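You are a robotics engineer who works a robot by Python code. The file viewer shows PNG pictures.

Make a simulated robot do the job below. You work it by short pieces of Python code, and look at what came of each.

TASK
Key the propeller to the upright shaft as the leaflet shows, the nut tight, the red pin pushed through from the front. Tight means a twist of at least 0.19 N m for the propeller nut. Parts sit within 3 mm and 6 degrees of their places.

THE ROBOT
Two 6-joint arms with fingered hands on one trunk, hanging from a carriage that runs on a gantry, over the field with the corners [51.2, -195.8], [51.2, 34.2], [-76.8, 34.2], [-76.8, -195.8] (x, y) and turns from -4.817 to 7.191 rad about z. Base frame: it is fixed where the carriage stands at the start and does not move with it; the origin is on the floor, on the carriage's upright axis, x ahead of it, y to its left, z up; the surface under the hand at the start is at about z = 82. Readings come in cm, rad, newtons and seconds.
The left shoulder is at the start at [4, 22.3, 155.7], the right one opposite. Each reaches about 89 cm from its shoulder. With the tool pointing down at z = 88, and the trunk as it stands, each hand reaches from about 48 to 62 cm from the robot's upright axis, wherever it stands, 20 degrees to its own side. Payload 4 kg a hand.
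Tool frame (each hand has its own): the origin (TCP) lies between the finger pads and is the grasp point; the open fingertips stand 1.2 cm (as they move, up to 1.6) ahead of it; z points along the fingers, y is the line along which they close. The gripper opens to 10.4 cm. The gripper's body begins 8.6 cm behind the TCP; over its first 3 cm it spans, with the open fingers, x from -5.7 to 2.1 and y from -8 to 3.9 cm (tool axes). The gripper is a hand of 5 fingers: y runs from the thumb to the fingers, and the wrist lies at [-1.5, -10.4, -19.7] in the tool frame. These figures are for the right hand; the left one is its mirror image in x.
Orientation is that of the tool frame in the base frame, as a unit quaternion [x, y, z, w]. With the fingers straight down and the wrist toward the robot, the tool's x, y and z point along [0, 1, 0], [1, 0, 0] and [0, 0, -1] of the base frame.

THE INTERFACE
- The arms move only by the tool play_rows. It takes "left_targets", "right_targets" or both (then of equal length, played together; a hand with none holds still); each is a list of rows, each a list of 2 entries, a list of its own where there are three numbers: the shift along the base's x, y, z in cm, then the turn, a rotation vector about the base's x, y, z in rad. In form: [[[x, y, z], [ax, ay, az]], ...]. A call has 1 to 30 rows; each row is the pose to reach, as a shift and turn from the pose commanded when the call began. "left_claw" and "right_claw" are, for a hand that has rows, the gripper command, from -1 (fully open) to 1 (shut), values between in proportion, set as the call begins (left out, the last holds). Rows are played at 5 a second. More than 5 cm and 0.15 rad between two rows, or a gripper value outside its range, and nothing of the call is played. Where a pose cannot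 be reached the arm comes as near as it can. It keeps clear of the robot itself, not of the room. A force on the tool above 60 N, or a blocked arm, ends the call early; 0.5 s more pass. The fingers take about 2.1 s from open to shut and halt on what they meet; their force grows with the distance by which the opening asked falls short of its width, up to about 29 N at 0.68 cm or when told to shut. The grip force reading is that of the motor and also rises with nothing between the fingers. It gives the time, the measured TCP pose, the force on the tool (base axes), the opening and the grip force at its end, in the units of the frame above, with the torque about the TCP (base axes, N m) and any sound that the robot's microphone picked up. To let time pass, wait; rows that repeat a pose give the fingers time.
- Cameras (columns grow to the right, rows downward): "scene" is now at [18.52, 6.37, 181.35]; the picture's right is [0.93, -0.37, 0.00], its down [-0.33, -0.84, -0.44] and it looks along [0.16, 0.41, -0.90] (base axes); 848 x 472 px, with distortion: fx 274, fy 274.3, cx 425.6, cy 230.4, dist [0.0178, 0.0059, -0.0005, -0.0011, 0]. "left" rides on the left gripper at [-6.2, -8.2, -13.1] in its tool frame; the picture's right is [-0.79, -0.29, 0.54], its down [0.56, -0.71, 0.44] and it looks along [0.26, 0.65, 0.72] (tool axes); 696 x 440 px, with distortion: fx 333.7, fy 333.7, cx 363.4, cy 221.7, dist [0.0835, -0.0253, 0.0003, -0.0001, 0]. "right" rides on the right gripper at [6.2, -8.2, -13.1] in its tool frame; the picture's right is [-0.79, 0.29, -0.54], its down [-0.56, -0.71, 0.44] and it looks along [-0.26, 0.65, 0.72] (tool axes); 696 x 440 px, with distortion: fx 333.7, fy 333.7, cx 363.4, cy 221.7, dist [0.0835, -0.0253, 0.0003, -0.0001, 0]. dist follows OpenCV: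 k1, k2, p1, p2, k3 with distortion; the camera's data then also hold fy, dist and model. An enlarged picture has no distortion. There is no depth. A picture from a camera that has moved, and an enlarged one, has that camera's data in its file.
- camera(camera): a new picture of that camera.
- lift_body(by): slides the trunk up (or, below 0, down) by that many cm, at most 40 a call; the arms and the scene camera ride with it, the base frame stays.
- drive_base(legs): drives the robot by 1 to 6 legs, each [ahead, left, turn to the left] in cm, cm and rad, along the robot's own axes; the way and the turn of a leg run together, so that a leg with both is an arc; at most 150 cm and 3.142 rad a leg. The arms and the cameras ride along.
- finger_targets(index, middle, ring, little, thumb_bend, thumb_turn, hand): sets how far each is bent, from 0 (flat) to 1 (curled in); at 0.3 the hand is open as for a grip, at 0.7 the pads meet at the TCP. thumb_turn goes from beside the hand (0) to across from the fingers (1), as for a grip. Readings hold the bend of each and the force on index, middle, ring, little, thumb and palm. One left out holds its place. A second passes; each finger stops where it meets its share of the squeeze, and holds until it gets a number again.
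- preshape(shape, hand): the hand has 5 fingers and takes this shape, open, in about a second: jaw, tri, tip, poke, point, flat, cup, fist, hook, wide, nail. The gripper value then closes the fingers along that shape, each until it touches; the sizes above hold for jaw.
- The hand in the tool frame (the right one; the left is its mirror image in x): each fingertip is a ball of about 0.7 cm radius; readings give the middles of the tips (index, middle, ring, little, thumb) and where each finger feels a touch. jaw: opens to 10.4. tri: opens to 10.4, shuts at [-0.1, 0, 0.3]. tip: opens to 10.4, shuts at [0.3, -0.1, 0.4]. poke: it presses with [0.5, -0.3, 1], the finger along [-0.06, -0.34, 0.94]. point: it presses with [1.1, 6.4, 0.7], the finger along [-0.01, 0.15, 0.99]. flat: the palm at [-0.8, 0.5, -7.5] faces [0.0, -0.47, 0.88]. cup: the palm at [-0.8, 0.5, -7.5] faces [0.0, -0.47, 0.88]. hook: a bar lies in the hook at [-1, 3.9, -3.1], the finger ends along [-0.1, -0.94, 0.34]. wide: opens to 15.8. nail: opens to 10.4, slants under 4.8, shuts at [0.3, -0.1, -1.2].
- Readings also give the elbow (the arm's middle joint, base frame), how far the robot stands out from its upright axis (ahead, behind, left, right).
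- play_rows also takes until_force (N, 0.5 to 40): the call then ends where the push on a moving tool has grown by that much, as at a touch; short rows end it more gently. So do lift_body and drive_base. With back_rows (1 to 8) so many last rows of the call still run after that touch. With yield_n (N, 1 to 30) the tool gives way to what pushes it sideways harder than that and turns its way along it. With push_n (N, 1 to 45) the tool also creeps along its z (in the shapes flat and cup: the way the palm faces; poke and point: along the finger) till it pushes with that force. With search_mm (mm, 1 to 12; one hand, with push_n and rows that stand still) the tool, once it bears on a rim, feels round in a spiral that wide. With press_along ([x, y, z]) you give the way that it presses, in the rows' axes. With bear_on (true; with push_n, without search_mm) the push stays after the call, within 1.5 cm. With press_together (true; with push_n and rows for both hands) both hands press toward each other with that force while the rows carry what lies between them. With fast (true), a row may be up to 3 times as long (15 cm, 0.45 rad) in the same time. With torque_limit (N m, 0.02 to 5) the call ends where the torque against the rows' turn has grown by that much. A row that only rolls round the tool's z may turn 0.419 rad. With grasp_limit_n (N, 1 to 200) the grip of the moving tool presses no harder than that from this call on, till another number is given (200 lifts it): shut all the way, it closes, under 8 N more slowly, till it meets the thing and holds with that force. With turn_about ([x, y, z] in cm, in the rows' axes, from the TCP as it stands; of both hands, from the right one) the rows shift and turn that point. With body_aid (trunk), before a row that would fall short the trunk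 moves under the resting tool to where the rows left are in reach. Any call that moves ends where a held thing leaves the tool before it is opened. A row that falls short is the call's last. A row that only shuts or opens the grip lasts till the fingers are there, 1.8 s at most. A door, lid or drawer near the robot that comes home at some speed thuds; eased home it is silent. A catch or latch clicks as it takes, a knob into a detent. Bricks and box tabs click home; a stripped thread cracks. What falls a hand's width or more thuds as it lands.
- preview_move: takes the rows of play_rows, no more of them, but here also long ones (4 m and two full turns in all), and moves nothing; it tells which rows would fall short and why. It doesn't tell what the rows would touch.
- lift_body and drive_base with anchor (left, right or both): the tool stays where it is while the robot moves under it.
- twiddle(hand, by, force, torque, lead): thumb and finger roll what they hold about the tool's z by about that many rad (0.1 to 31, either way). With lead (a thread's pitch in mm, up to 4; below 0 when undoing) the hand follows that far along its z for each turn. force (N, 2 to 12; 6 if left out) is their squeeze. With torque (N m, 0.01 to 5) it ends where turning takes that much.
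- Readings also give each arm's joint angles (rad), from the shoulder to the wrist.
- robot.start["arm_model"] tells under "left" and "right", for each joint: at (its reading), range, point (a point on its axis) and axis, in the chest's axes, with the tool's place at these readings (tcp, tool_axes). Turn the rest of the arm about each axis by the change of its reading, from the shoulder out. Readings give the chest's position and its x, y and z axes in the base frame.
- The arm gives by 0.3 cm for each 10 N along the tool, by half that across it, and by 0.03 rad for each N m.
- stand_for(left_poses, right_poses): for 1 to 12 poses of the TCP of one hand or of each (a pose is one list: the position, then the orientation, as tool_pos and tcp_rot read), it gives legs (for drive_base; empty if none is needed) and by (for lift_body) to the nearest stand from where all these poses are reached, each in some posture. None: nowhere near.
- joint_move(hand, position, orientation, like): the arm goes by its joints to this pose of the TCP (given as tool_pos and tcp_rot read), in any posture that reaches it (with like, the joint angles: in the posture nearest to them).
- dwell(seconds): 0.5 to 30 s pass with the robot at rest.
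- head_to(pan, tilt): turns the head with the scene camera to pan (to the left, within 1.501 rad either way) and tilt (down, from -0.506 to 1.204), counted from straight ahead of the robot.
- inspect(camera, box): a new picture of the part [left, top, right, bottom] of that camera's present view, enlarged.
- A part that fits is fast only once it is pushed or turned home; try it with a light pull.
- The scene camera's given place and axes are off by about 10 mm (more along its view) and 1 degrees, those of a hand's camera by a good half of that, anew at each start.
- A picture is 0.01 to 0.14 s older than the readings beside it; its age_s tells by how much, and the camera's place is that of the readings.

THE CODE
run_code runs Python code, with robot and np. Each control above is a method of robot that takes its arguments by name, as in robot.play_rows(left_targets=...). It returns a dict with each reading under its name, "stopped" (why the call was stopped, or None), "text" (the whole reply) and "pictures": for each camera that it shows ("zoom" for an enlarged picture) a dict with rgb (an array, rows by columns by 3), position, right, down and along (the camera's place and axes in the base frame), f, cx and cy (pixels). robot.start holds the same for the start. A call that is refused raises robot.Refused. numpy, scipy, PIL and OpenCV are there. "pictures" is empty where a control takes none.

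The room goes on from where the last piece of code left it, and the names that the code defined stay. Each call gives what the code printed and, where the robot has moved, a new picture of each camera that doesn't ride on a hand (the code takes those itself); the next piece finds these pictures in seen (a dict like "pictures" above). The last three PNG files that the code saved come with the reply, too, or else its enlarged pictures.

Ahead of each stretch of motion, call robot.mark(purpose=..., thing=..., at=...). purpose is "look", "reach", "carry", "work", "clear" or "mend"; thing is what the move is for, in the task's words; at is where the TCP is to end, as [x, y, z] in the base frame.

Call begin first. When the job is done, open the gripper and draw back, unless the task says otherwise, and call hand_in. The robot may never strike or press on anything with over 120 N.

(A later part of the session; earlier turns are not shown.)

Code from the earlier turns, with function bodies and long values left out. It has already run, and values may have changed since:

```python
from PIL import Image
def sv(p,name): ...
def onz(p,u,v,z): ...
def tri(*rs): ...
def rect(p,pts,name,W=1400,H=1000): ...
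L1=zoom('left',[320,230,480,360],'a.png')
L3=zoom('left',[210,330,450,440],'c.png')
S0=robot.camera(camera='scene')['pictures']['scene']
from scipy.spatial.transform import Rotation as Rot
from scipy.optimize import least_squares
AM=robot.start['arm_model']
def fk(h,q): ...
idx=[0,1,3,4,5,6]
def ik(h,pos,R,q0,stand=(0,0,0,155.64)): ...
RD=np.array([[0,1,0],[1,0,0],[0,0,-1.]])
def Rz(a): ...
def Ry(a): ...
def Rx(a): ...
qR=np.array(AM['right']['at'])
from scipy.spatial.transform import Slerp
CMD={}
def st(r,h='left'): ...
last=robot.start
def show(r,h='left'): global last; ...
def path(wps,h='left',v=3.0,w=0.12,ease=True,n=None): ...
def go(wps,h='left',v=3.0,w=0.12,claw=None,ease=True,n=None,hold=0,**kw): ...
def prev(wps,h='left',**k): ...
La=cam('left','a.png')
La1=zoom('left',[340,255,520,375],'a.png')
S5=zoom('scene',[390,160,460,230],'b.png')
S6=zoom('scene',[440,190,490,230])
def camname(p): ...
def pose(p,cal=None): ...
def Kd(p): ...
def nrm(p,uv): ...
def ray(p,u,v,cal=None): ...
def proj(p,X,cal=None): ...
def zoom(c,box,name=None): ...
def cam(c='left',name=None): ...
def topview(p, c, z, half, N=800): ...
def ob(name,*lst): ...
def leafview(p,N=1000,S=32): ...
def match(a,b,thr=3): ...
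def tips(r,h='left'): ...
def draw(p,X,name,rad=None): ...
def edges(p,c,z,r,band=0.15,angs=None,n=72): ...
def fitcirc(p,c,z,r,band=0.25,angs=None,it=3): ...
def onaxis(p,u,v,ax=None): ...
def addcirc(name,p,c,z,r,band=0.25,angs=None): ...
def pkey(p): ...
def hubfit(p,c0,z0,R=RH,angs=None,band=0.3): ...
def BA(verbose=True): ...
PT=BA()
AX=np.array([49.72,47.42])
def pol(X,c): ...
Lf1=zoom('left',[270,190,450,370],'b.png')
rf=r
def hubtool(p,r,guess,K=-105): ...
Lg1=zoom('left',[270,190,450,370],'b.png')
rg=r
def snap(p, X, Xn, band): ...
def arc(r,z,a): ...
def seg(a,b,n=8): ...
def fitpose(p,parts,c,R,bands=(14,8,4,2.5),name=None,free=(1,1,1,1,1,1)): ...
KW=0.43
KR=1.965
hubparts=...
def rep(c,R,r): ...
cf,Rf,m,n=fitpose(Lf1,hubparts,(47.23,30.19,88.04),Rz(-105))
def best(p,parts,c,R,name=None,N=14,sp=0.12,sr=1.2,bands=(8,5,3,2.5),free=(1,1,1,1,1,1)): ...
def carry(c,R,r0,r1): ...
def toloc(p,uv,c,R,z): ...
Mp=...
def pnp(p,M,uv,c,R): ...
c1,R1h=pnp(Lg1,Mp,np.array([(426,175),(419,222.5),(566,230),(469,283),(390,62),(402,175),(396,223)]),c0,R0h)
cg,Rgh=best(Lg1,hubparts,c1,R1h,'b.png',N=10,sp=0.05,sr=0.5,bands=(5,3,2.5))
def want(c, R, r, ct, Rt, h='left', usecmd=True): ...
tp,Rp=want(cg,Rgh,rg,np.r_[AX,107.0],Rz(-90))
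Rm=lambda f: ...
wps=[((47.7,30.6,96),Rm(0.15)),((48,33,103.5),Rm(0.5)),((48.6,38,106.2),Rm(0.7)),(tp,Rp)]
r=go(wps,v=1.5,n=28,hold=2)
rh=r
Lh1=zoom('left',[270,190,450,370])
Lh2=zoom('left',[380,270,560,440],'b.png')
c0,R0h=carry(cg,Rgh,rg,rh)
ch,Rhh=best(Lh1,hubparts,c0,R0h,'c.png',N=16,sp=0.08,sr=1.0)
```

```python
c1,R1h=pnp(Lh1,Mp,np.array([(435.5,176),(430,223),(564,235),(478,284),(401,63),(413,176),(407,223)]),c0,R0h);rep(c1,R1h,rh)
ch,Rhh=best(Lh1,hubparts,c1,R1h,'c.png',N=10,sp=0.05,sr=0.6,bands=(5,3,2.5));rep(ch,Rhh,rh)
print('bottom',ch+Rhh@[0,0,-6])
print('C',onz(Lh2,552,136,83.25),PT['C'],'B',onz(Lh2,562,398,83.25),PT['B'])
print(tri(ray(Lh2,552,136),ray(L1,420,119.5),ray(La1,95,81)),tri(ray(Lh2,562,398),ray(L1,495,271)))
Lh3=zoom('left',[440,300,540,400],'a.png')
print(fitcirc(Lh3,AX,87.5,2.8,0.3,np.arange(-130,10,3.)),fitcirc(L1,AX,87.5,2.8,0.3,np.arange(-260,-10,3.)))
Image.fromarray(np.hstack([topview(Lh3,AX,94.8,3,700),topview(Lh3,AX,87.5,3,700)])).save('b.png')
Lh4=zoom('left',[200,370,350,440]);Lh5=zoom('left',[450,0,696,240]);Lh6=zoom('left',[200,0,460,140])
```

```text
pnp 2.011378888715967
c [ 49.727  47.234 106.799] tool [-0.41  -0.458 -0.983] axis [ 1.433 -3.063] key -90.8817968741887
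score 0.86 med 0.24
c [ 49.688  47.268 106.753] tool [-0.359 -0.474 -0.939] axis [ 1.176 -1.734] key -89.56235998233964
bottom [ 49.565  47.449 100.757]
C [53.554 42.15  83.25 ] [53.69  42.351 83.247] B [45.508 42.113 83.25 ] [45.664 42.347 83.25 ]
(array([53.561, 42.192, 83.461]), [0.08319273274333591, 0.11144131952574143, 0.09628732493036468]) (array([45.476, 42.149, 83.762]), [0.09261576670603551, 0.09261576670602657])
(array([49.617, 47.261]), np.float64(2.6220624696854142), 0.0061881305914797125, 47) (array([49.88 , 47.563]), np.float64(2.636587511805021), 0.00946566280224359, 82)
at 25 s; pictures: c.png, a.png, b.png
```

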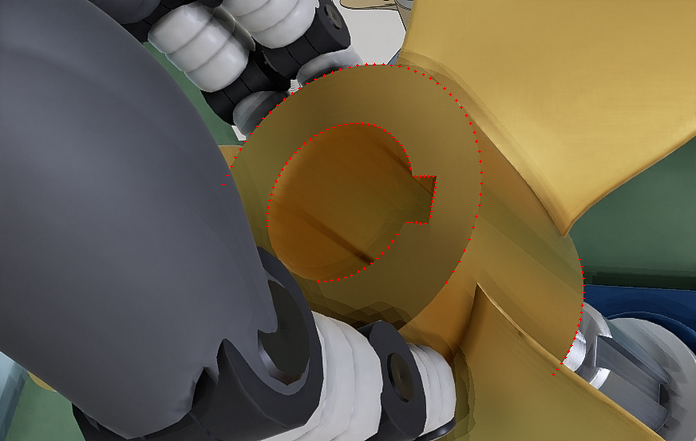

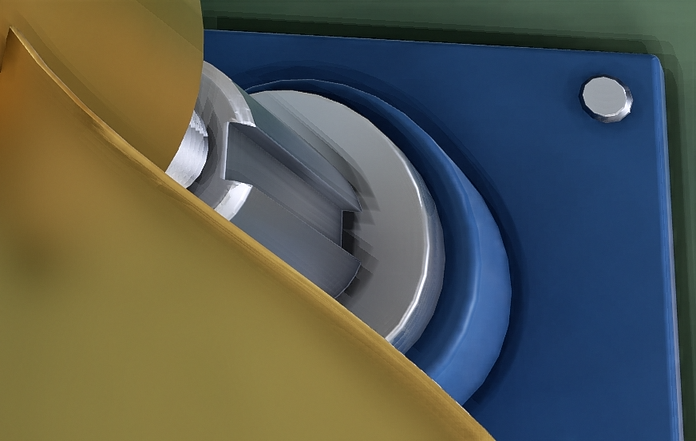

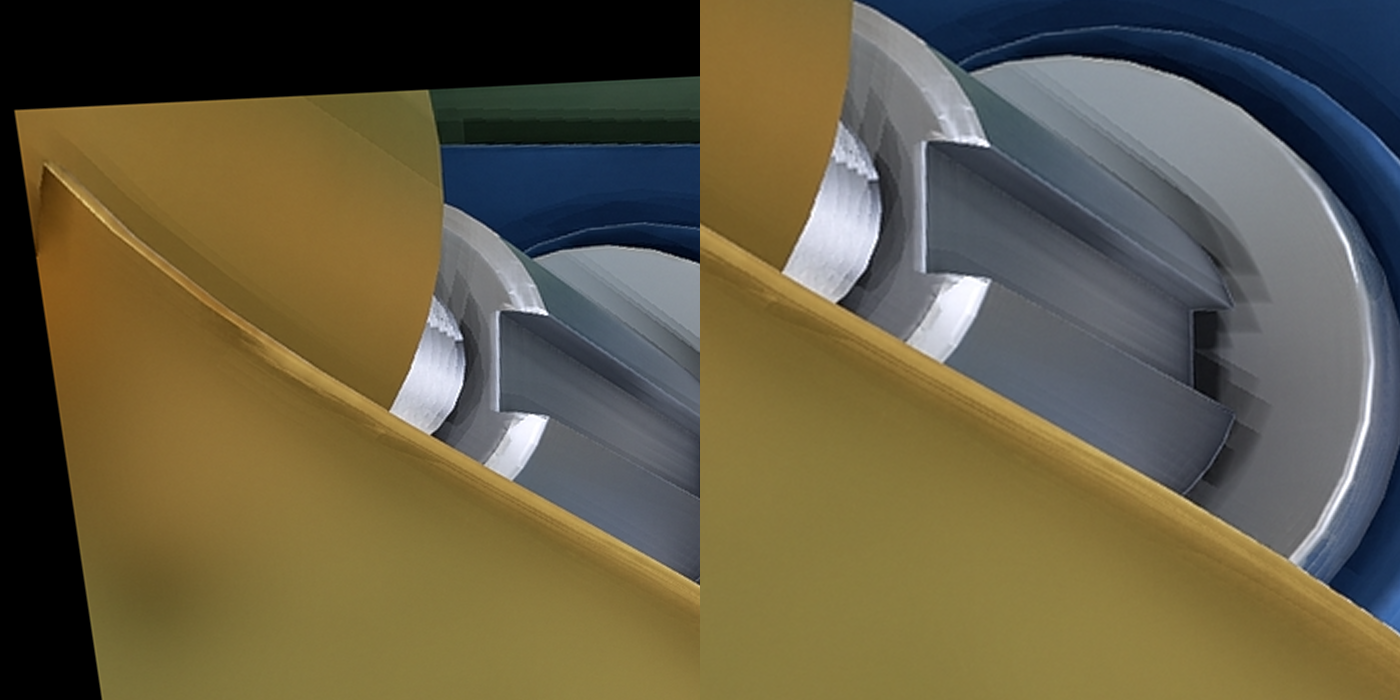

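```python
AX=np.array([49.62,47.26])
p0=CMD['left'][0].copy()
r=go([(p0+[0.04,-0.16,-4.8],None)],v=1.5)
r=go([(p0+[0.04,-0.16,-6.6],None),(p0+[-0.07,-0.01,-9.5],None),(p0+[-0.07,-0.01,-14.2],None)],v=0.5,ease=False,until_force=8);ri=r
Li=cam('left','a.png');Li1=zoom('left',[270,190,450,370],'b.png')
print(r['left_fingertips'],r['left_touch'])
```

```text
t 26.9 stop None pos [ 49.97  47.58 100.94] rv [-2.463 -0.821 32.353] F [0.8, -0.3, -13.2] T [0.03, -0.01, -0.02] w 3.82 g 28.8 ff [14.4, 13.7, 0.0, 0.0, 27.3, 0.0]
t 31.0 stop stopped in row 18 (left hand): the force on the tool changed by as much as was asked; the commanded pose now lies on the row's line, as far along as the tool got pos [49.9  47.8  93.15] rv [-2.546 -0.739 32.197] F [0.8, 0.3, -11.9] T [0.03, -0.02, 0.01] w 3.76 g 28.8 ff [15.5, 13.2, 0.0, 0.1, 27.1, 0.0]
[[-0.88, 2.69, 0.45], [1.02, 2.41, 0.41], [2.67, -0.41, -6.57], [4.33, -0.66, -7.16], [0.1, -3.74, 0.33]] [[-0.76, 2.28, 0.42], [0.89, 2.14, 0.5], None, None, [0.0, -3.17, 0.31]]
at 31 s; pictures: scene, a.png, b.png
```

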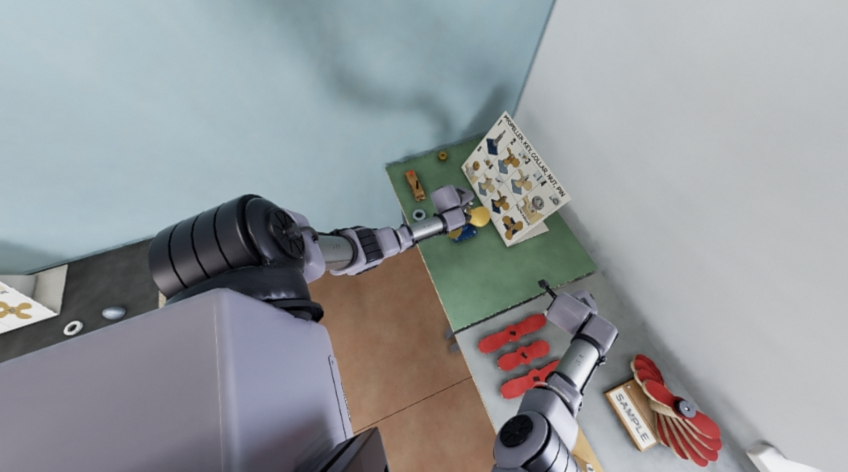

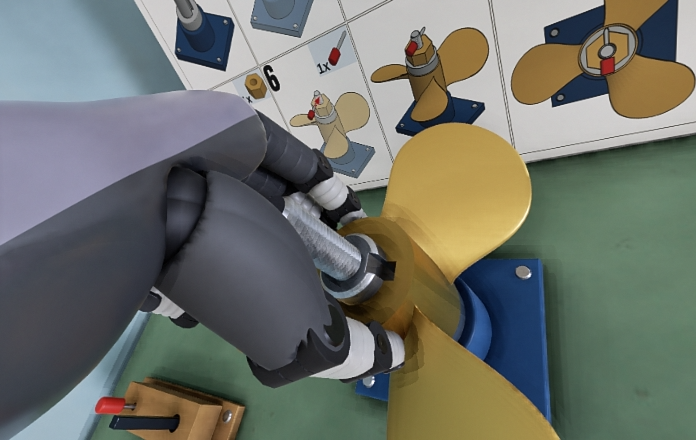

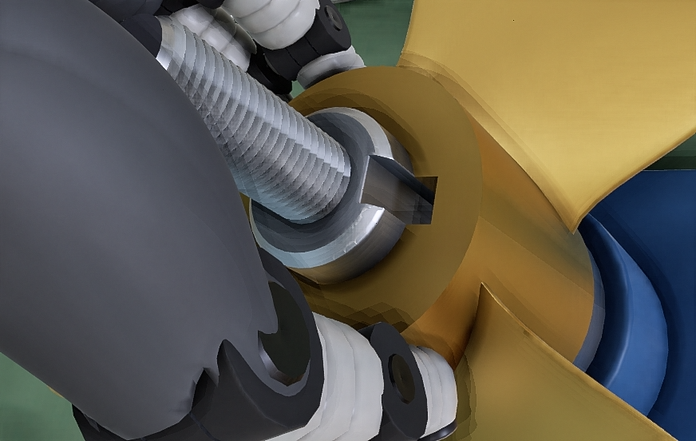

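```python
Li2=zoom('left',[335,235,415,300],'a.png')
c1,R1h=pnp(Li1,Mp,np.array([(437,176.5),(432,224),(573,232),(483,284),(399,65),(414,177),(409,224)]),*carry(ch,Rhh,rh,ri));rep(c1,R1h,ri)
hp2=[arc(2.83,0,np.arange(-30,150,4)),arc(1.54,0,np.r_[np.arange(22,40,5),np.arange(270,340,5)]),seg((KR,-KW,0),(KR,KW,0)),seg((1.48,KW,0),(KR,KW,0),5),seg((1.48,-KW,0),(KR,-KW,0),5)]
ci,Rih=best(Li1,hp2,c1,Rz(-90),'b.png',N=10,sp=0.08,sr=0.6,bands=(5,3,2.5),free=(0,0,1,1,1,1));rep(ci,Rih,ri)
Image.fromarray(np.hstack([topview(Li2,AX+[0,-1.2],ci[2],1.2,700),topview(Li2,AX+[0,-1.2],94.9,1.2,700)])).save('c.png')
```

```text
pnp 1.3684570495311164
c [49.584 47.264 94.181] tool [-0.332 -0.553 -1.017] axis [ 0.699 -0.991] key -89.26861103988792
score 0.72 med 0.26
c [49.623 47.359 94.015] tool [-0.265 -0.47  -0.853] axis [0. 0.] key -88.92486418215765
at 31 s; pictures: a.png, b.png, c.png
```

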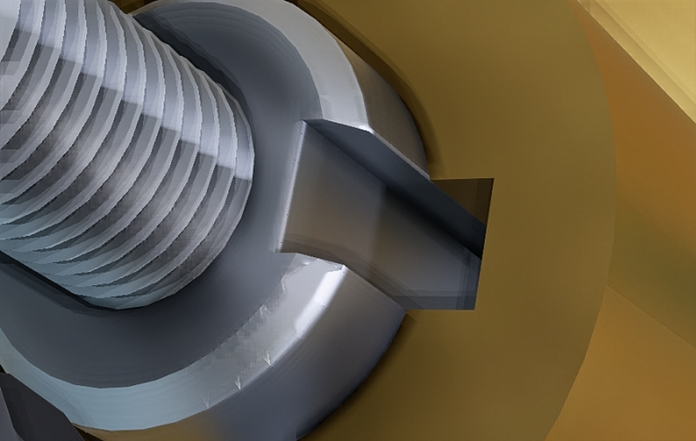

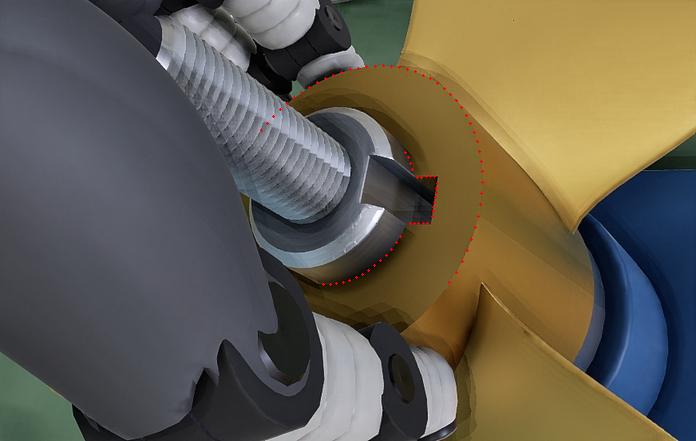

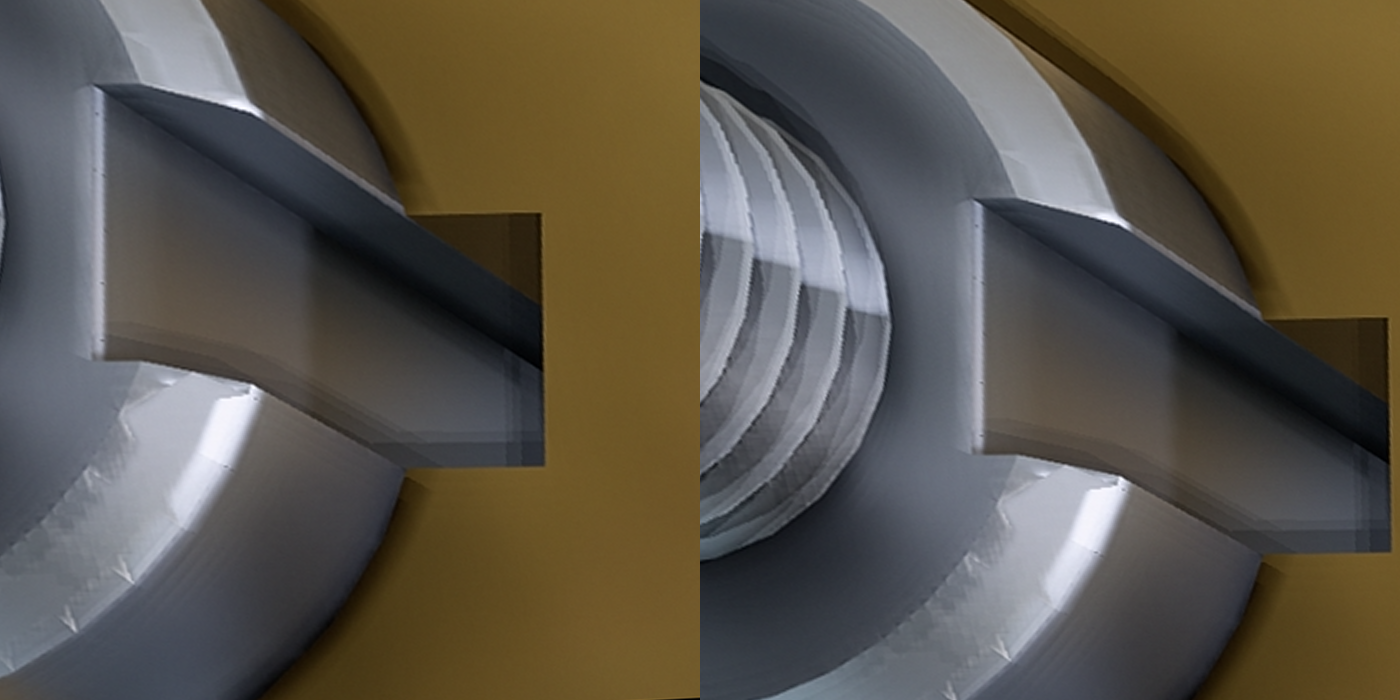

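```python
P,Rh=st(ri);D=Rz(-0.6);pn=ci+D@(CMD['left'][0]-ci)
r=go([(pn+[0,0,-0.45],D@CMD['left'][1])],n=4,ease=False,hold=2,until_force=16);rj=r
print(r.get('left_mean force'))
Lj2=zoom('left',[335,235,415,300],'a.png');Lj=cam('left','b.png')
```

```text
t 32.4 stop None pos [49.89 47.82 93.02] rv [-2.545 -0.903 31.941] F [-3.8, -2.3, -0.9] T [-0.01, 0.02, 0.04] w 3.76 g 29.2 ff [13.9, 12.8, 0.0, 0.0, 29.8, 0.0]
[-3.33, -2.7, -1.3]
at 32 s; pictures: scene, a.png, b.png
```

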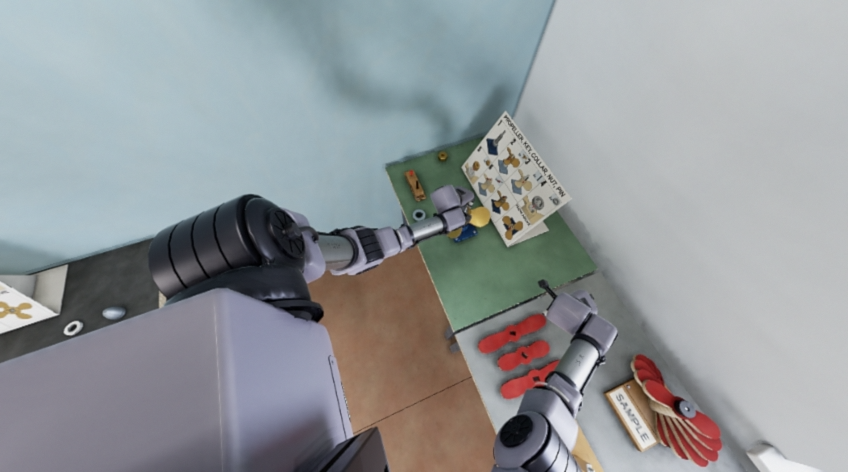

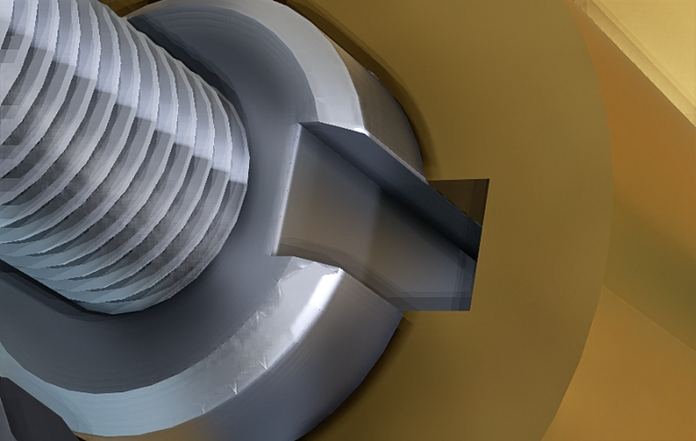

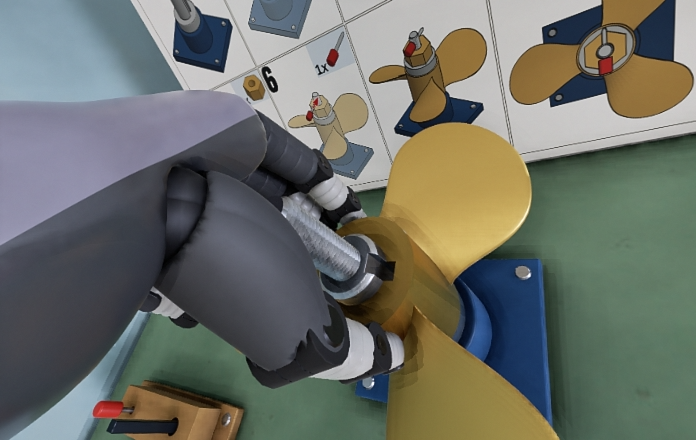

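```python
Lj3=zoom('left',[85,365,255,440])
robot.mark(purpose='clear',thing='propeller',at=[49.9,47.8,103])
r=go([(CMD['left'][0]+[-0.03,-0.04,0.05],None)],claw=-0.3,n=1)
Lk2=zoom('left',[335,235,415,300],'a.png');rk=r
r=go([(CMD['left'][0]+[0,0,10],None)],v=2.5);rl=r
Ll=cam('left','b.png');Ll2=zoom('left',[400,270,520,380],'c.png');Ll3=zoom('left',[170,365,330,440]);Ll4=zoom('left',[310,240,470,350])
```

```text
t 36.0 stop None pos [49.94 47.83 92.55] rv [-2.627 -0.985 31.684] F [0.0, 0.2, -0.1] T [-0.02, 0.0, 0.02] w 6.65 g 0.0 ff [0.0, 0.0, 0.1, 0.0, 0.4, 0.1]
t 37.7 stop None pos [ 49.87  47.64 102.6 ] rv [-2.627 -0.985 31.684] F [-0.6, -0.4, -0.4] T [-0.01, -0.01, -0.06] w 6.62 g 0.1 ff [0.0, 0.0, 0.0, 0.0, 0.0, 0.0]
at 38 s; pictures: scene, a.png, b.png, c.png
```

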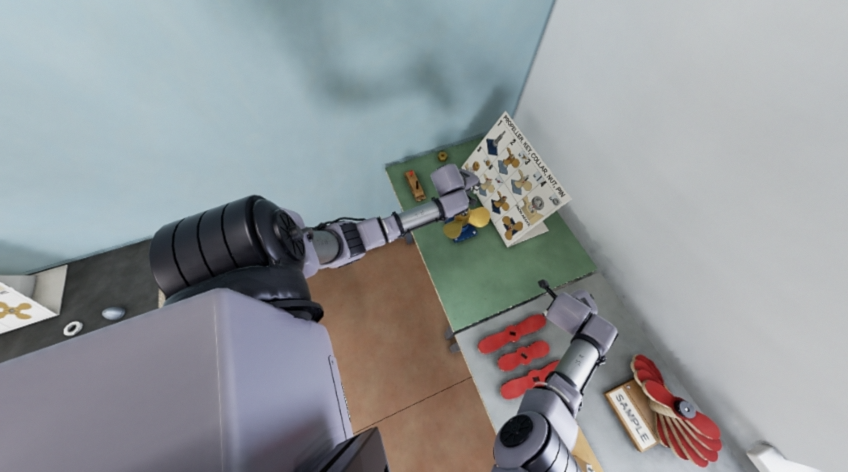

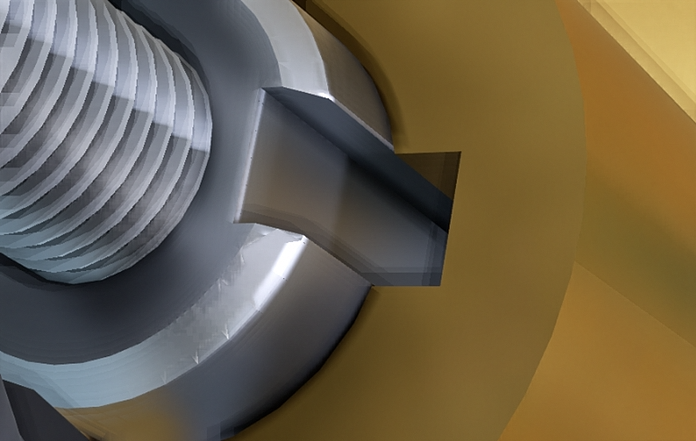

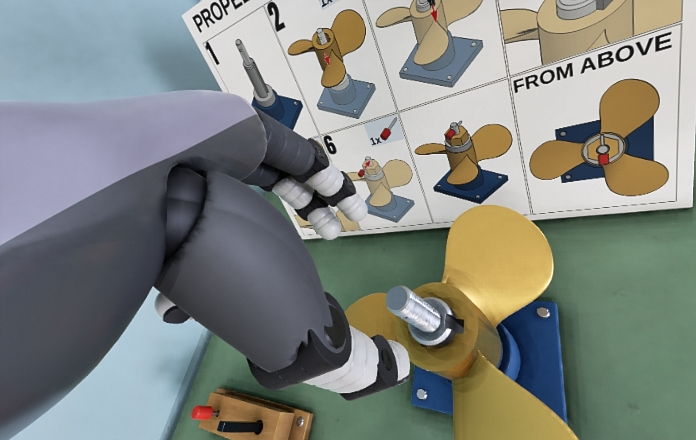

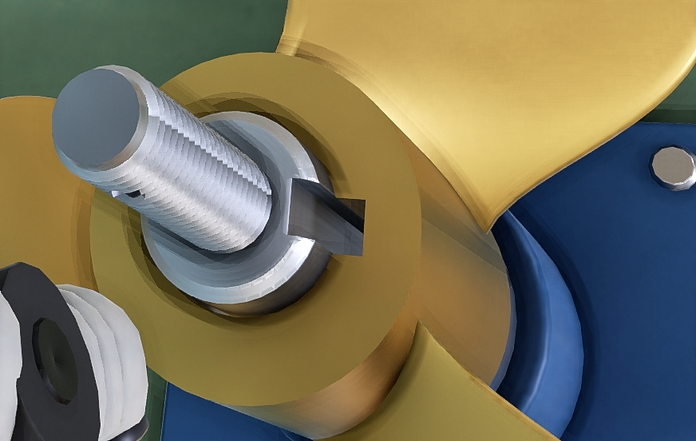

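```python
print('floor+x',tri(ray(Lk2,264,88),ray(Ll2,291.5,179),ray(Lh3,230,122)))
print('floor-x',tri(ray(Lk2,238,222),ray(Ll2,288,234),ray(Lh3,225,179)))
print('hub+x',tri(ray(Lk2,461,152),ray(Ll2,365.5,199.5)),'hub-x',tri(ray(Lk2,441,286),ray(Ll2,362.5,256)))
print('hub',hubfit(Ll2,AX,94.0,angs=np.arange(-170,40,3.)),fitcirc(Ll2,AX,94.0,2.83,0.3,np.arange(-170,40,3.)))
print('top',onaxis(Ll2,96,119),tri(ray(Ll2,96,119),ray(L1,147.5,128),ray(S6,427,167)))
sv(Ll3,'a.png');sv(Lj3,'b.png')
Sk=zoom('scene',[400,165,432,205],'c.png');Sc=zoom('scene',[408,205,432,225]);Sn=zoom('scene',[432,146,454,166])
```

```text
floor+x (array([50.034, 46.128, 95.004]), [0.014749220642996903, 0.0914236599258021, 0.07749817625141171])
floor-x (array([49.199, 46.142, 94.966]), [0.012273917041118005, 0.08033085983611868, 0.06876195220719784])
hub+x (array([50.135, 45.475, 93.682]), [0.0056884361656546764, 0.005688436165642901]) hub-x (array([49.265, 45.479, 93.651]), [0.003942249033174662, 0.0039422490331700415])
hub (array([49.647, 47.373, 93.867]), np.float64(2.812619681635723), 0.004604739474850739, 69) (array([49.62, 47.32]), np.float64(2.812619681635723), 0.004604739474850739, 69)
top [49.605 47.268 99.57 ] (array([49.675, 47.344, 99.523]), [0.06652207581999925, 0.022958867329733127, 0.06748891350671711])
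at 38 s; pictures: a.png, b.png, c.png
```

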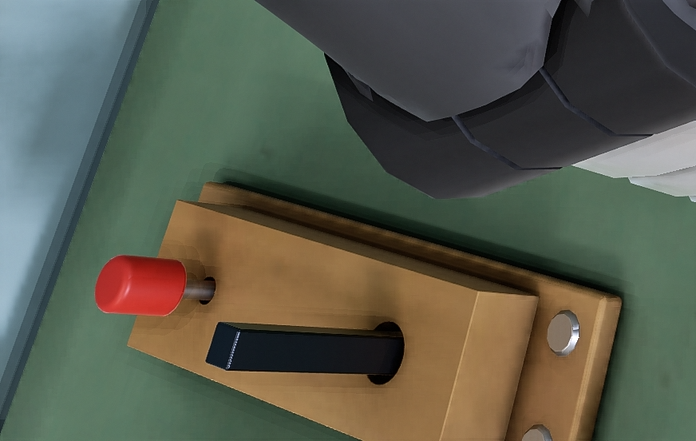

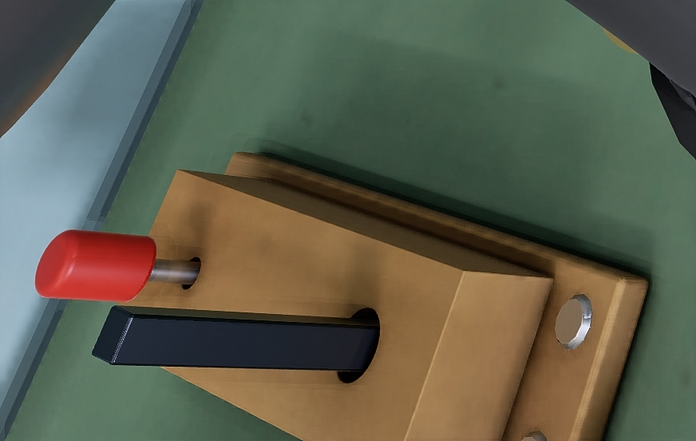

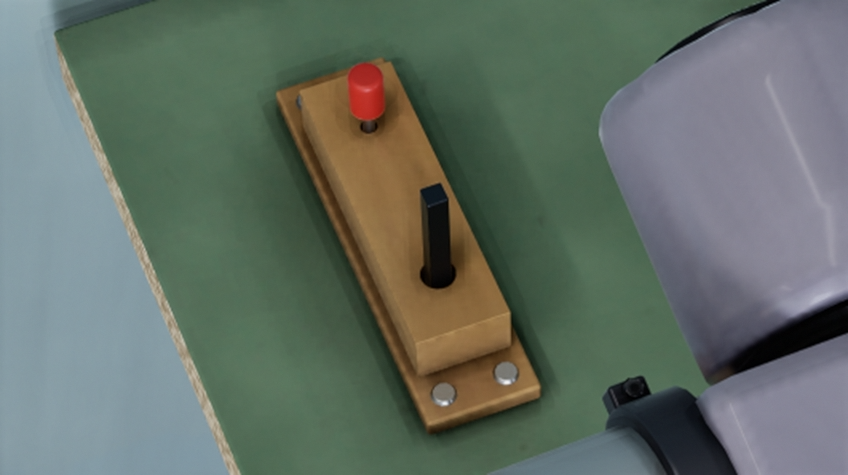

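```python
print('keytop',tri(ray(Lj3,111,335),ray(Ll3,223,346),ray(Sk,433,195),ray(L3,194,412)))
print('keyhole',tri(ray(Lj3,358,345),ray(Ll3,385,352),ray(Sk,438,274),ray(L3,262,410)))
print('pintop',tri(ray(Lj3,56,264),ray(Ll3,113,284),ray(Sk,365,75)))
print('pinhole',tri(ray(Lj3,191,273),ray(Ll3,206,290),ray(Sk,369,126)))
print('blockcorner',tri(ray(Lj3,463,271),ray(Ll3,477,291),ray(Sk,511,310)))
kt=tri(ray(Lj3,111,335),ray(Ll3,223,346),ray(Sk,433,195),ray(L3,194,412))[0]
print('key corners',[onz(Ll3,*uv,kt[2]) for uv in [(218,322),(240,329),(227,369),(206,363)]])
sv(Sc,'a.png');sv(Sn,'b.png')
Image.fromarray(np.hstack([topview(Sk,kt,kt[2],1.5,450),topview(Ll3,kt,kt[2],1.5,450),topview(L3,kt,kt[2],1.5,450)])).save('c.png')
```

```text
keytop (array([39.489, 69.54 , 89.681]), [0.07187468546135492, 0.06849139781621245, 0.06043329227525501, 0.0707091091632678])
keyhole (array([39.502, 69.531, 84.877]), [0.11809149947918893, 0.08829507678116388, 0.0761327759468853, 0.12552331226040553])
pintop (array([39.456, 76.678, 87.711]), [0.09401489914879456, 0.06847440929290917, 0.15359556009221476])
pinhole (array([39.458, 76.626, 84.827]), [0.08588931114938407, 0.030631899340864938, 0.11526147910467929])
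blockcorner (array([41.307, 67.054, 84.87 ]), [0.09794867745993187, 0.05679614115500232, 0.15432221715547156])
key corners [array([39.868, 69.843, 89.681]), array([39.889, 69.068, 89.681]), array([39.121, 69.079, 89.681]), array([39.081, 69.804, 89.681])]
at 38 s; pictures: a.png, b.png, c.png
```

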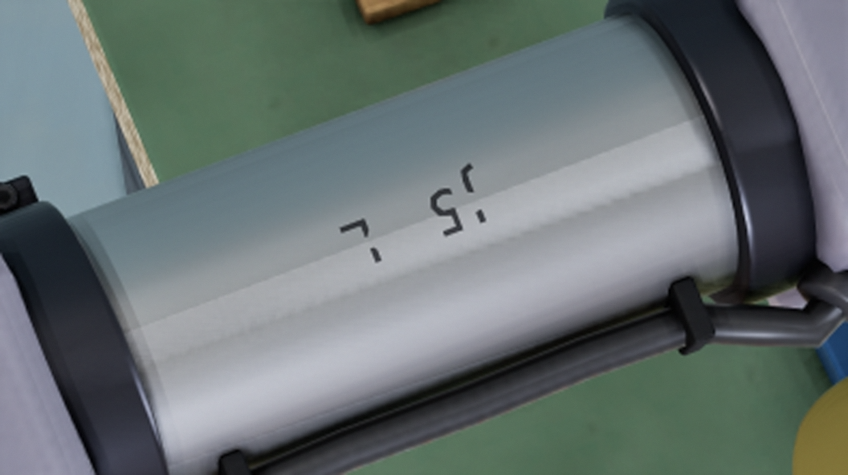

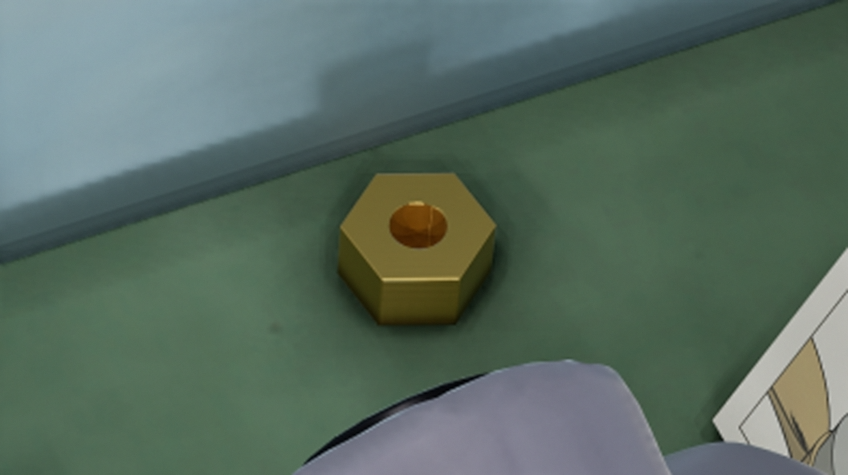

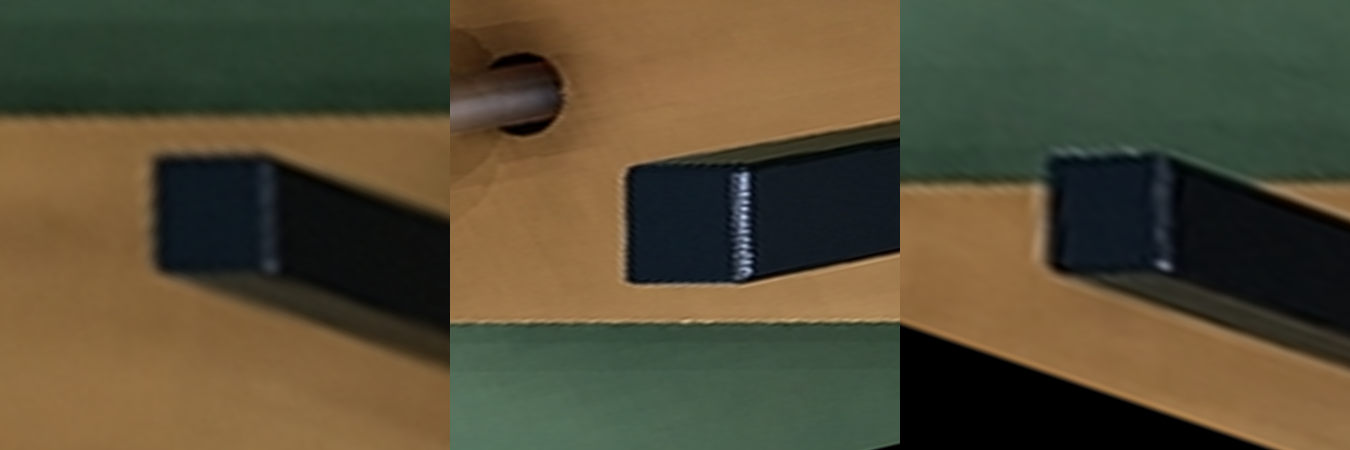

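```python
zt=81.85
print('table edge',onz(Sn,0,263,zt),onz(Sn,848,2,zt),onz(Ll3,158,2,zt),onz(Ll3,10,400,zt))
Sw=zoom('scene',[300,215,420,285],'a.png')
Sw2=zoom('scene',[480,0,600,130],'b.png')
zn=83.7
NC=[onz(Sn,*uv,zn) for uv in [(377,173),(455,173),(496,228),(460,279),(383,279),(340,230)]];NC=np.array(NC);nc=NC.mean(0);print(nc,[pol(x,nc) for x in NC])
print('nut bottom',onz(Sn,378,324,zt),onz(Sn,455,324,zt))
c=onz(S5,381,371,83.0);print(c,fitcirc(S5,c,83.0,2.6,0.4),fitcirc(S5,c,83.0,1.54,0.3),pol(onz(S5,413,366,83.0),c))
print(tri(ray(S5,381,371),ray(L3,490,405)))
La7=zoom('left',[0,0,160,110]);sv(La,'c.png')
```

```text
table edge [46.055 87.71  81.85 ] [73.611 87.502 81.85 ] [46.253 87.434 81.85 ] [34.461 87.523 81.85 ]
[57.293 82.914 83.7  ] [array([ 2.322, 98.104,  0.   ]), array([ 2.299, 38.995,  0.   ]), array([  2.249, -23.13 ,   0.   ]), array([  2.244, -81.132,   0.   ]), array([   2.204, -141.013,    0.   ]), array([  2.283, 161.058,   0.   ])]
nut bottom [55.485 81.462 81.85 ] [57.571 80.622 81.85 ]
[35.785 58.239 83.   ] (array([35.738, 58.136]), np.float64(2.637039650229983), 0.007517405526939802, 72) (array([35.748, 58.145]), np.float64(1.5237631793220623), 0.0072988379567576755, 70) [  1.99  -11.766   0.   ]
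(array([37.236, 62.643, 74.665]), [0.023976448274315977, 0.023976448274305687])
at 38 s; pictures: a.png, b.png, c.png
```

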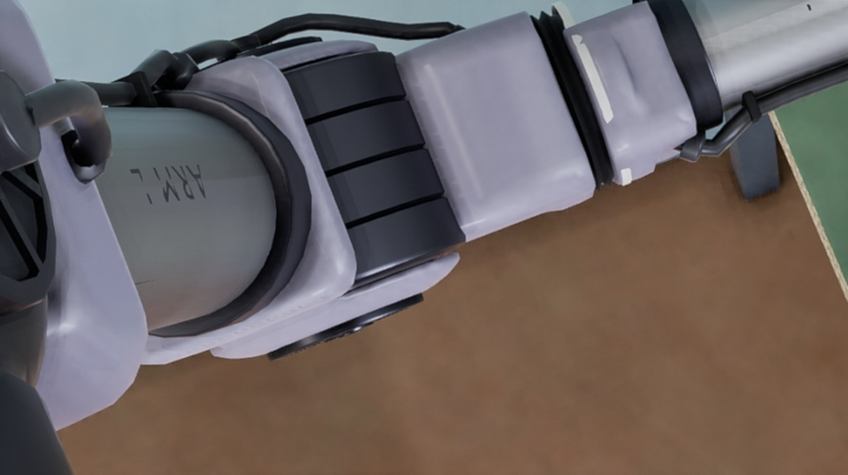

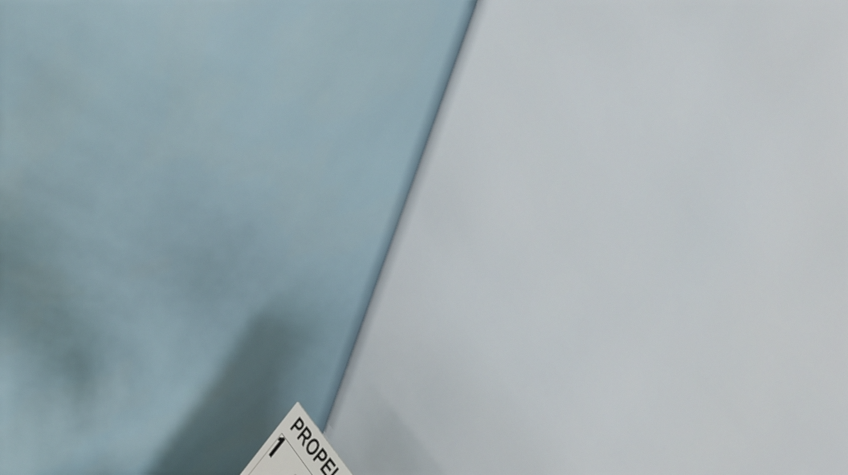

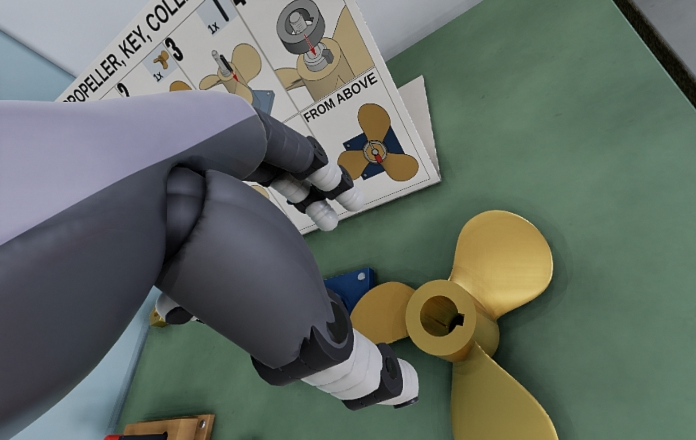

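```python
# floor line in the first scene picture
im=S0['rgb'].astype(float)
pts=[]
for u in range(312,398,8):
    v0=int(269+(u-310)*(238-269)/90);col=im[v0-6:v0+7,u-1:u+2].mean(1);b=col[:,2]-col[:,0]
    mid=(b[0]+b[-1])/2;i=np.where((b[:-1]>mid)&(b[1:]<=mid))[0][0];v=v0-6+i+(b[i]-mid)/(b[i]-b[i+1]);pts.append(onz(S0,u,v,0))
print(np.array(pts))
# vertical room corner seen from two places
def azim(p,uv):
    o,d=ray(p,*uv);return o[:2],d[:2]/np.linalg.norm(d[:2])
Lw=Ll
a=azim(Sw2,(478,0));b=azim(Sw2,(326,430));print(a,b)
sv(zoom('left',[60,0,300,110]),'a.png')
for uv in [(0,33),(70,72)]: print(azim(La,uv))
o1,d1=b;o2,d2=azim(La,(35,52));t=np.linalg.solve(np.c_[d1,-d2],o2-o1);print(o1+t[0]*d1)
```

```text
[[-33.622  89.415   0.   ]
 [-28.084  89.34    0.   ]
 [-22.447  89.435   0.   ]
 [-16.77   89.431   0.   ]
 [-11.05   89.354   0.   ]
 [ -5.22   89.464   0.   ]
 [  0.659  89.514   0.   ]
 [  6.558  89.417   0.   ]
 [ 12.555  89.444   0.   ]
 [ 18.631  89.513   0.   ]
 [ 24.688  89.334   0.   ]]
(array([18.078,  5.432]), array([0.686, 0.728])) (array([18.078,  5.432]), array([0.686, 0.727]))
(array([39.447, 22.922]), array([0.651, 0.759]))
(array([39.447, 22.922]), array([0.657, 0.754]))
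[94.533 86.49 ]
at 38 s; pictures: a.png
```

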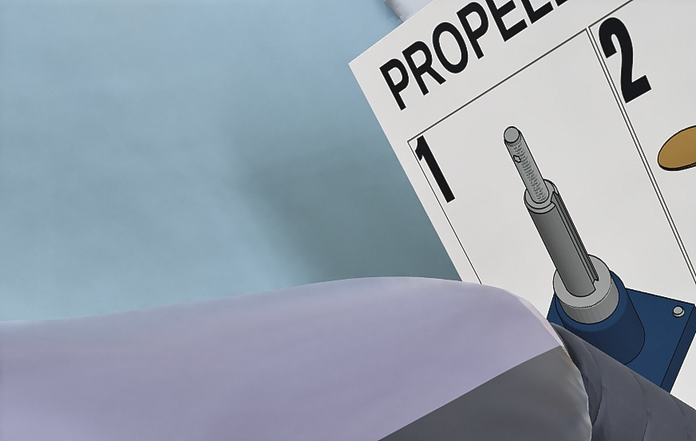

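```python
def Rpin(al,roll=0): return Rx(roll)@Ry(-(90-al))@Rz(90)@RD
poses=[('key',(39.5,69.5,89),RD),('keyup',(39.5,69.5,95),RD),('keyin',(49.6,45.8,103),RD),('keydown',(49.6,45.8,95),RD),
('collar',(35.7,58.1,82.6),Rz(80)@RD),('collarup',(49.6,47.3,103),Rz(2)@RD),
('nut',(57.3,82.9,83),Rx(10)@Rz(8.7)@RD),('nut68',(57.3,82.9,83),Rx(8)@Rz(68.7)@RD),('nutup',(49.6,47.3,101),Rz(60)@RD),('nutdn',(49.6,47.3,96.5),Rz(-30)@RD),
('pin',(39.5,76.6,87),Rx(40)@RD),('pinin',(44,47.3,98.6),Rpin(40)),('pinin2',(48,47.3,98.6),Rpin(40))]
qnow=np.array(last['left_joint angles']);rg_=np.array(AM['left']['range'])
def evals(stn,verbose=False):
    q=qnow;worst=9
    for n,p,R in poses:
        q,e,pts=ik('left',p,R,qnow,stn)
        m=min((q-rg_[:,0])[idx].min(),(rg_[:,1]-q)[idx].min(),abs(q[5])-0.1,q[3]-0.3) if e<0.01 else -e
        worst=min(worst,m)
        if verbose: print('  ',n,q,round(e,2),'elbow',pts[3],'wrist',pts[5],round(m,2))
    return worst
res=[]
for x in (0,6,12):
  for y in (20,26,32):
    for hd in (-0.3,0,0.3):
      for z in (155.6,148):
        res.append((evals((x,y,hd,z)),x,y,hd,z))
res.sort(reverse=True);print(res[:8]);evals(res[0][1:],True)
```

```text
[(np.float64(-0.0808424019971131), 12, 20, 0, 148), (np.float64(-0.08298918953787349), 0, 32, -0.3, 148), (np.float64(-0.7619338660408128), 6, 32, -0.3, 148), (np.float64(-1.0916476280504144), 6, 26, -0.3, 148), (np.float64(-1.4567646454918934), 6, 26, 0, 148), (np.float64(-1.7047588705507444), 0, 26, -0.3, 148), (np.float64(-1.818709256891154), 12, 26, -0.3, 155.6), (np.float64(-2.0326769840139916), 6, 32, -0.3, 155.6)]
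   key [-0.662  0.747  0.     1.704  0.508 -0.371  0.252] 0.0 elbow [  2.854  65.69  126.231] wrist [ 29.062  71.002 108.731] 0.27
   keyup [-0.873  0.992  0.     1.833  0.15  -0.293  0.848] 0.0 elbow [  3.513  71.114 133.593] wrist [ 29.062  70.999 114.731] 0.19
   keyin [-0.274 -0.07   0.     2.23  -0.044 -1.309 -0.044] 0.0 elbow [  9.627  39.887 114.128] wrist [ 39.161  47.304 122.73 ] 0.28
   keydown [-0.314 -0.052  0.     1.997 -0.034 -1.037 -0.025] 0.0 elbow [  8.25   40.523 114.376] wrist [ 39.161  47.303 114.73 ] 0.35
   collar [-0.429  0.029  0.     1.524 -0.701 -1.093  1.742] 0.0 elbow [  4.43   43.281 115.459] wrist [ 32.414  48.078 102.33 ] 0.43
   collarup [-0.282 -0.007  0.     2.228 -0.026 -1.301  0.029] 0.0 elbow [  9.337  42.062 114.098] wrist [ 39.115  48.438 122.73 ] 0.29
   nut [ 0.388  0.544  0.     0.512  0.912 -0.377 -0.717] 0.0 elbow [ 29.946  60.125 121.893] wrist [ 46.751  79.384 102.413] 0.21
   nut68 [ 0.551  0.403  0.     0.035 -0.987 -0.407  1.91 ] 0.08 elbow [ 35.145  55.782 122.594] wrist [ 52.057  71.028 101.313] -0.08
   nutup [-0.173 -0.333  0.     1.928 -0.85  -1.345  0.948] 0.0 elbow [ 13.363  31.063 115.434] wrist [ 43.083  39.01  120.731] 0.07
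   nutdn [-0.285  0.246  0.     2.052  0.504 -1.162 -0.44 ] 0.0 elbow [  9.53   50.674 115.109] wrist [ 41.311  53.823 116.229] 0.46
   pin [-0.517  0.513  0.     1.341 -0.914 -0.433  0.923] 0.0 elbow [  3.818  59.197 120.434] wrist [ 29.062  65.066 103.078] 0.33
   pinin [-0.642 -0.267  0.     1.817 -1.433 -0.641  2.637] 0.0 elbow [ -1.447  33.226 119.591] wrist [ 27.927  36.857 110.135] 0.13
   pinin2 [-0.524 -0.266  0.     1.766 -1.366 -0.682  2.545] 0.0 elbow [  2.009  33.248 117.733] wrist [ 31.927  36.857 110.135] 0.14
at 38 s; pictures: none, as the robot has not moved
```

```python
poses=[p for p in poses if p[0]!='nut68']
res=[]
for x in (10,13,16,19):
  for y in (17,20,23):
      for z in (155.6,150):
        res.append((round(evals((x,y,0,z)),2),x,y,0,z))
res.sort(reverse=True);print(res[:12])
for s_ in [res[0][1:],[a for a in res if a[4]==155.6][0][1:]]:
    print(s_);evals(s_,True)
    q=qR
    for f in np.linspace(0,1,6):
        q,e,pts=ik('right',(62.1,4.95,98.04),RD,q,(s_[0]*f,s_[1]*f,0,155.6));print('R',q,round(e,2),pts[3])
```

```text
[(np.float64(0.05), 16, 20, 0, 150), (np.float64(-0.46), 10, 23, 0, 150), (np.float64(-0.54), 13, 20, 0, 150), (np.float64(-0.59), 13, 23, 0, 150), (np.float64(-0.91), 16, 17, 0, 150), (np.float64(-0.99), 19, 20, 0, 150), (np.float64(-1.39), 16, 23, 0, 150), (np.float64(-1.61), 19, 17, 0, 150), (np.float64(-1.79), 16, 23, 0, 155.6), (np.float64(-1.93), 10, 20, 0, 150), (np.float64(-2.06), 19, 23, 0, 155.6), (np.float64(-2.11), 19, 23, 0, 150)]
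(16, 20, 0, 150)
   key [-0.733  0.715  0.     1.666  0.486 -0.271  0.235] 0.0 elbow [  4.86   64.865 128.66 ] wrist [ 29.061  71.002 108.731] 0.17
   keyup [-0.941  0.935  0.     1.762 -0.073 -0.182  1.006] 0.0 elbow [  5.248  69.983 135.516] wrist [ 29.062  70.999 114.731] 0.08
   keyin [-0.416 -0.074  0.     2.265 -0.039 -1.202 -0.051] 0.0 elbow [  8.896  39.761 117.38 ] wrist [ 39.161  47.304 122.73 ] 0.25
   keydown [-0.431 -0.053  0.     2.014 -0.031 -0.936 -0.028] 0.0 elbow [  8.379  40.488 117.513] wrist [ 39.161  47.303 114.73 ] 0.35
   collar [-0.504  0.032  0.     1.484 -0.742 -1.008  1.832] 0.0 elbow [  6.021  43.413 118.423] wrist [ 32.414  48.078 102.329] 0.43
   collarup [-0.425 -0.007  0.     2.262 -0.026 -1.192  0.031] 0.0 elbow [  8.576  42.05  117.393] wrist [ 39.115  48.438 122.73 ] 0.25
   nut [ 0.248  0.558  0.     0.618  0.966 -0.346 -0.701] 0.0 elbow [ 30.099  60.52  122.435] wrist [ 46.751  79.384 102.413] 0.25
   nutup [-0.306 -0.35   0.     1.97  -0.859 -1.255  0.98 ] 0.0 elbow [ 13.153  30.504 118.255] wrist [ 43.083  39.01  120.731] 0.05
   nutdn [-0.408  0.255  0.     2.078  0.506 -1.065 -0.46 ] 0.0 elbow [  9.545  50.965 118.229] wrist [ 41.311  53.823 116.229] 0.44
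   pin [-0.581  0.529  0.     1.266 -1.182 -0.39   1.241] 0.0 elbow [  6.22   59.664 123.497] wrist [ 29.061  65.065 103.077] 0.29
   pinin [-0.734 -0.223  0.     1.778 -1.56  -0.619  2.853] 0.0 elbow [ -0.24   34.677 123.055] wrist [ 27.927  36.856 110.134] 0.15
   pinin2 [-0.622 -0.233  0.     1.741 -1.478 -0.646  2.733] 0.0 elbow [  2.94   34.344 121.027] wrist [ 31.927  36.856 110.135] 0.17
R [ 0.718 -0.326  0.     0.461  2.56   0.62  -2.625] 0.0 [ 27.731 -11.283 133.052]
R [ 0.422 -0.291  0.     0.956  2.727  0.767 -2.901] 0.0 [ 23.457  -8.44  126.765]
R [ 0.266 -0.246  0.     1.193  2.816  0.829 -3.002] 0.43 [ 22.106  -5.911 124.206]
R [ 0.15  -0.2    0.     1.353  2.851  0.864 -3.002] 2.05 [ 21.645  -3.478 122.711]
R [ 0.036 -0.155  0.     1.503  2.862  0.889 -3.002] 3.32 [ 21.03   -0.976 121.737]
R [-0.073 -0.109  0.     1.633  2.862  0.902 -3.002] 4.6 [ 20.521   1.439 121.268]
(16, 23, 0, 155.6)
   key [-0.591  0.527  0.     1.529  0.594 -0.3   -0.071] 0.0 elbow [  5.943  62.595 129.198] wrist [ 29.061  71.004 108.73 ] 0.2
   keyup [-0.744  0.653  0.     1.731  0.352 -0.323  0.31 ] 0.0 elbow [  3.705  66.209 133.44 ] wrist [ 29.062  71.002 114.731] 0.22
   keyin [-0.427 -0.195  0.     2.087 -0.11  -1.01  -0.113] 0.0 elbow [  8.783  38.633 123.608] wrist [ 39.161  47.304 122.73 ] 0.21
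   keydown [-0.402 -0.141  0.     1.806 -0.103 -0.757 -0.048] 0.0 elbow [  9.452  40.444 123.059] wrist [ 39.161  47.304 114.73 ] 0.26
   collar [-0.407 -0.025  0.     1.197 -0.904 -0.888  2.013] 0.0 elbow [  9.161  44.439 122.804] wrist [ 32.414  48.077 102.329] 0.38
   collarup [-0.43  -0.143  0.     2.086 -0.105 -1.007 -0.042] 0.0 elbow [  8.556  40.395 123.37 ] wrist [ 39.115  48.438 122.73 ] 0.26
   nut [ 0.382  0.493  0.     0.341  1.306 -0.24  -1.153] 1.79 elbow [ 34.11   61.58  128.588] wrist [ 46.03   78.239 103.692] -1.79
   nutup [-0.321 -0.377  0.     1.769 -0.949 -1.111  1.154] 0.0 elbow [ 12.771  32.63  124.279] wrist [ 43.084  39.009 120.731] 0.02
   nutdn [-0.369  0.097  0.     1.903  0.441 -0.976 -0.606] 0.0 elbow [ 10.454  48.642 122.562] wrist [ 41.31   53.824 116.229] 0.5
   pin [-0.454  0.432  0.     1.031 -1.597 -0.354  1.566] 0.0 elbow [  9.004  59.72  126.19 ] wrist [ 29.061  65.064 103.076] 0.25
   pinin [-0.656 -0.242  0.     1.579 -1.695 -0.643  3.002] 1.2 elbow [  2.026  37.046 127.27 ] wrist [ 28.64   37.117 111.238] -1.2
   pinin2 [-0.554 -0.233  0.     1.506 -1.691 -0.665  3.002] 0.2 elbow [  4.946  37.352 125.534] wrist [ 32.033  36.898 110.321] -0.2
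R [ 0.718 -0.326  0.     0.461  2.56   0.62  -2.625] 0.0 [ 27.731 -11.283 133.052]
R [ 0.415 -0.281  0.     0.971  2.744  0.771 -2.915] 0.0 [ 23.292  -8.172 126.562]
R [ 0.263 -0.227  0.     1.203  2.833  0.834 -3.002] 0.75 [ 22.032  -5.368 124.011]
R [ 0.143 -0.174  0.     1.372  2.862  0.872 -3.002] 2.41 [ 21.413  -2.554 122.486]
R [ 0.028 -0.125  0.     1.524  2.862  0.898 -3.002] 3.98 [ 20.763   0.374 121.556]
R [-0.078 -0.067  0.     1.65   2.862  0.912 -3.002] 5.6 [ 20.332   3.017 121.14 ]
at 38 s; pictures: none, as the robot has not moved
```

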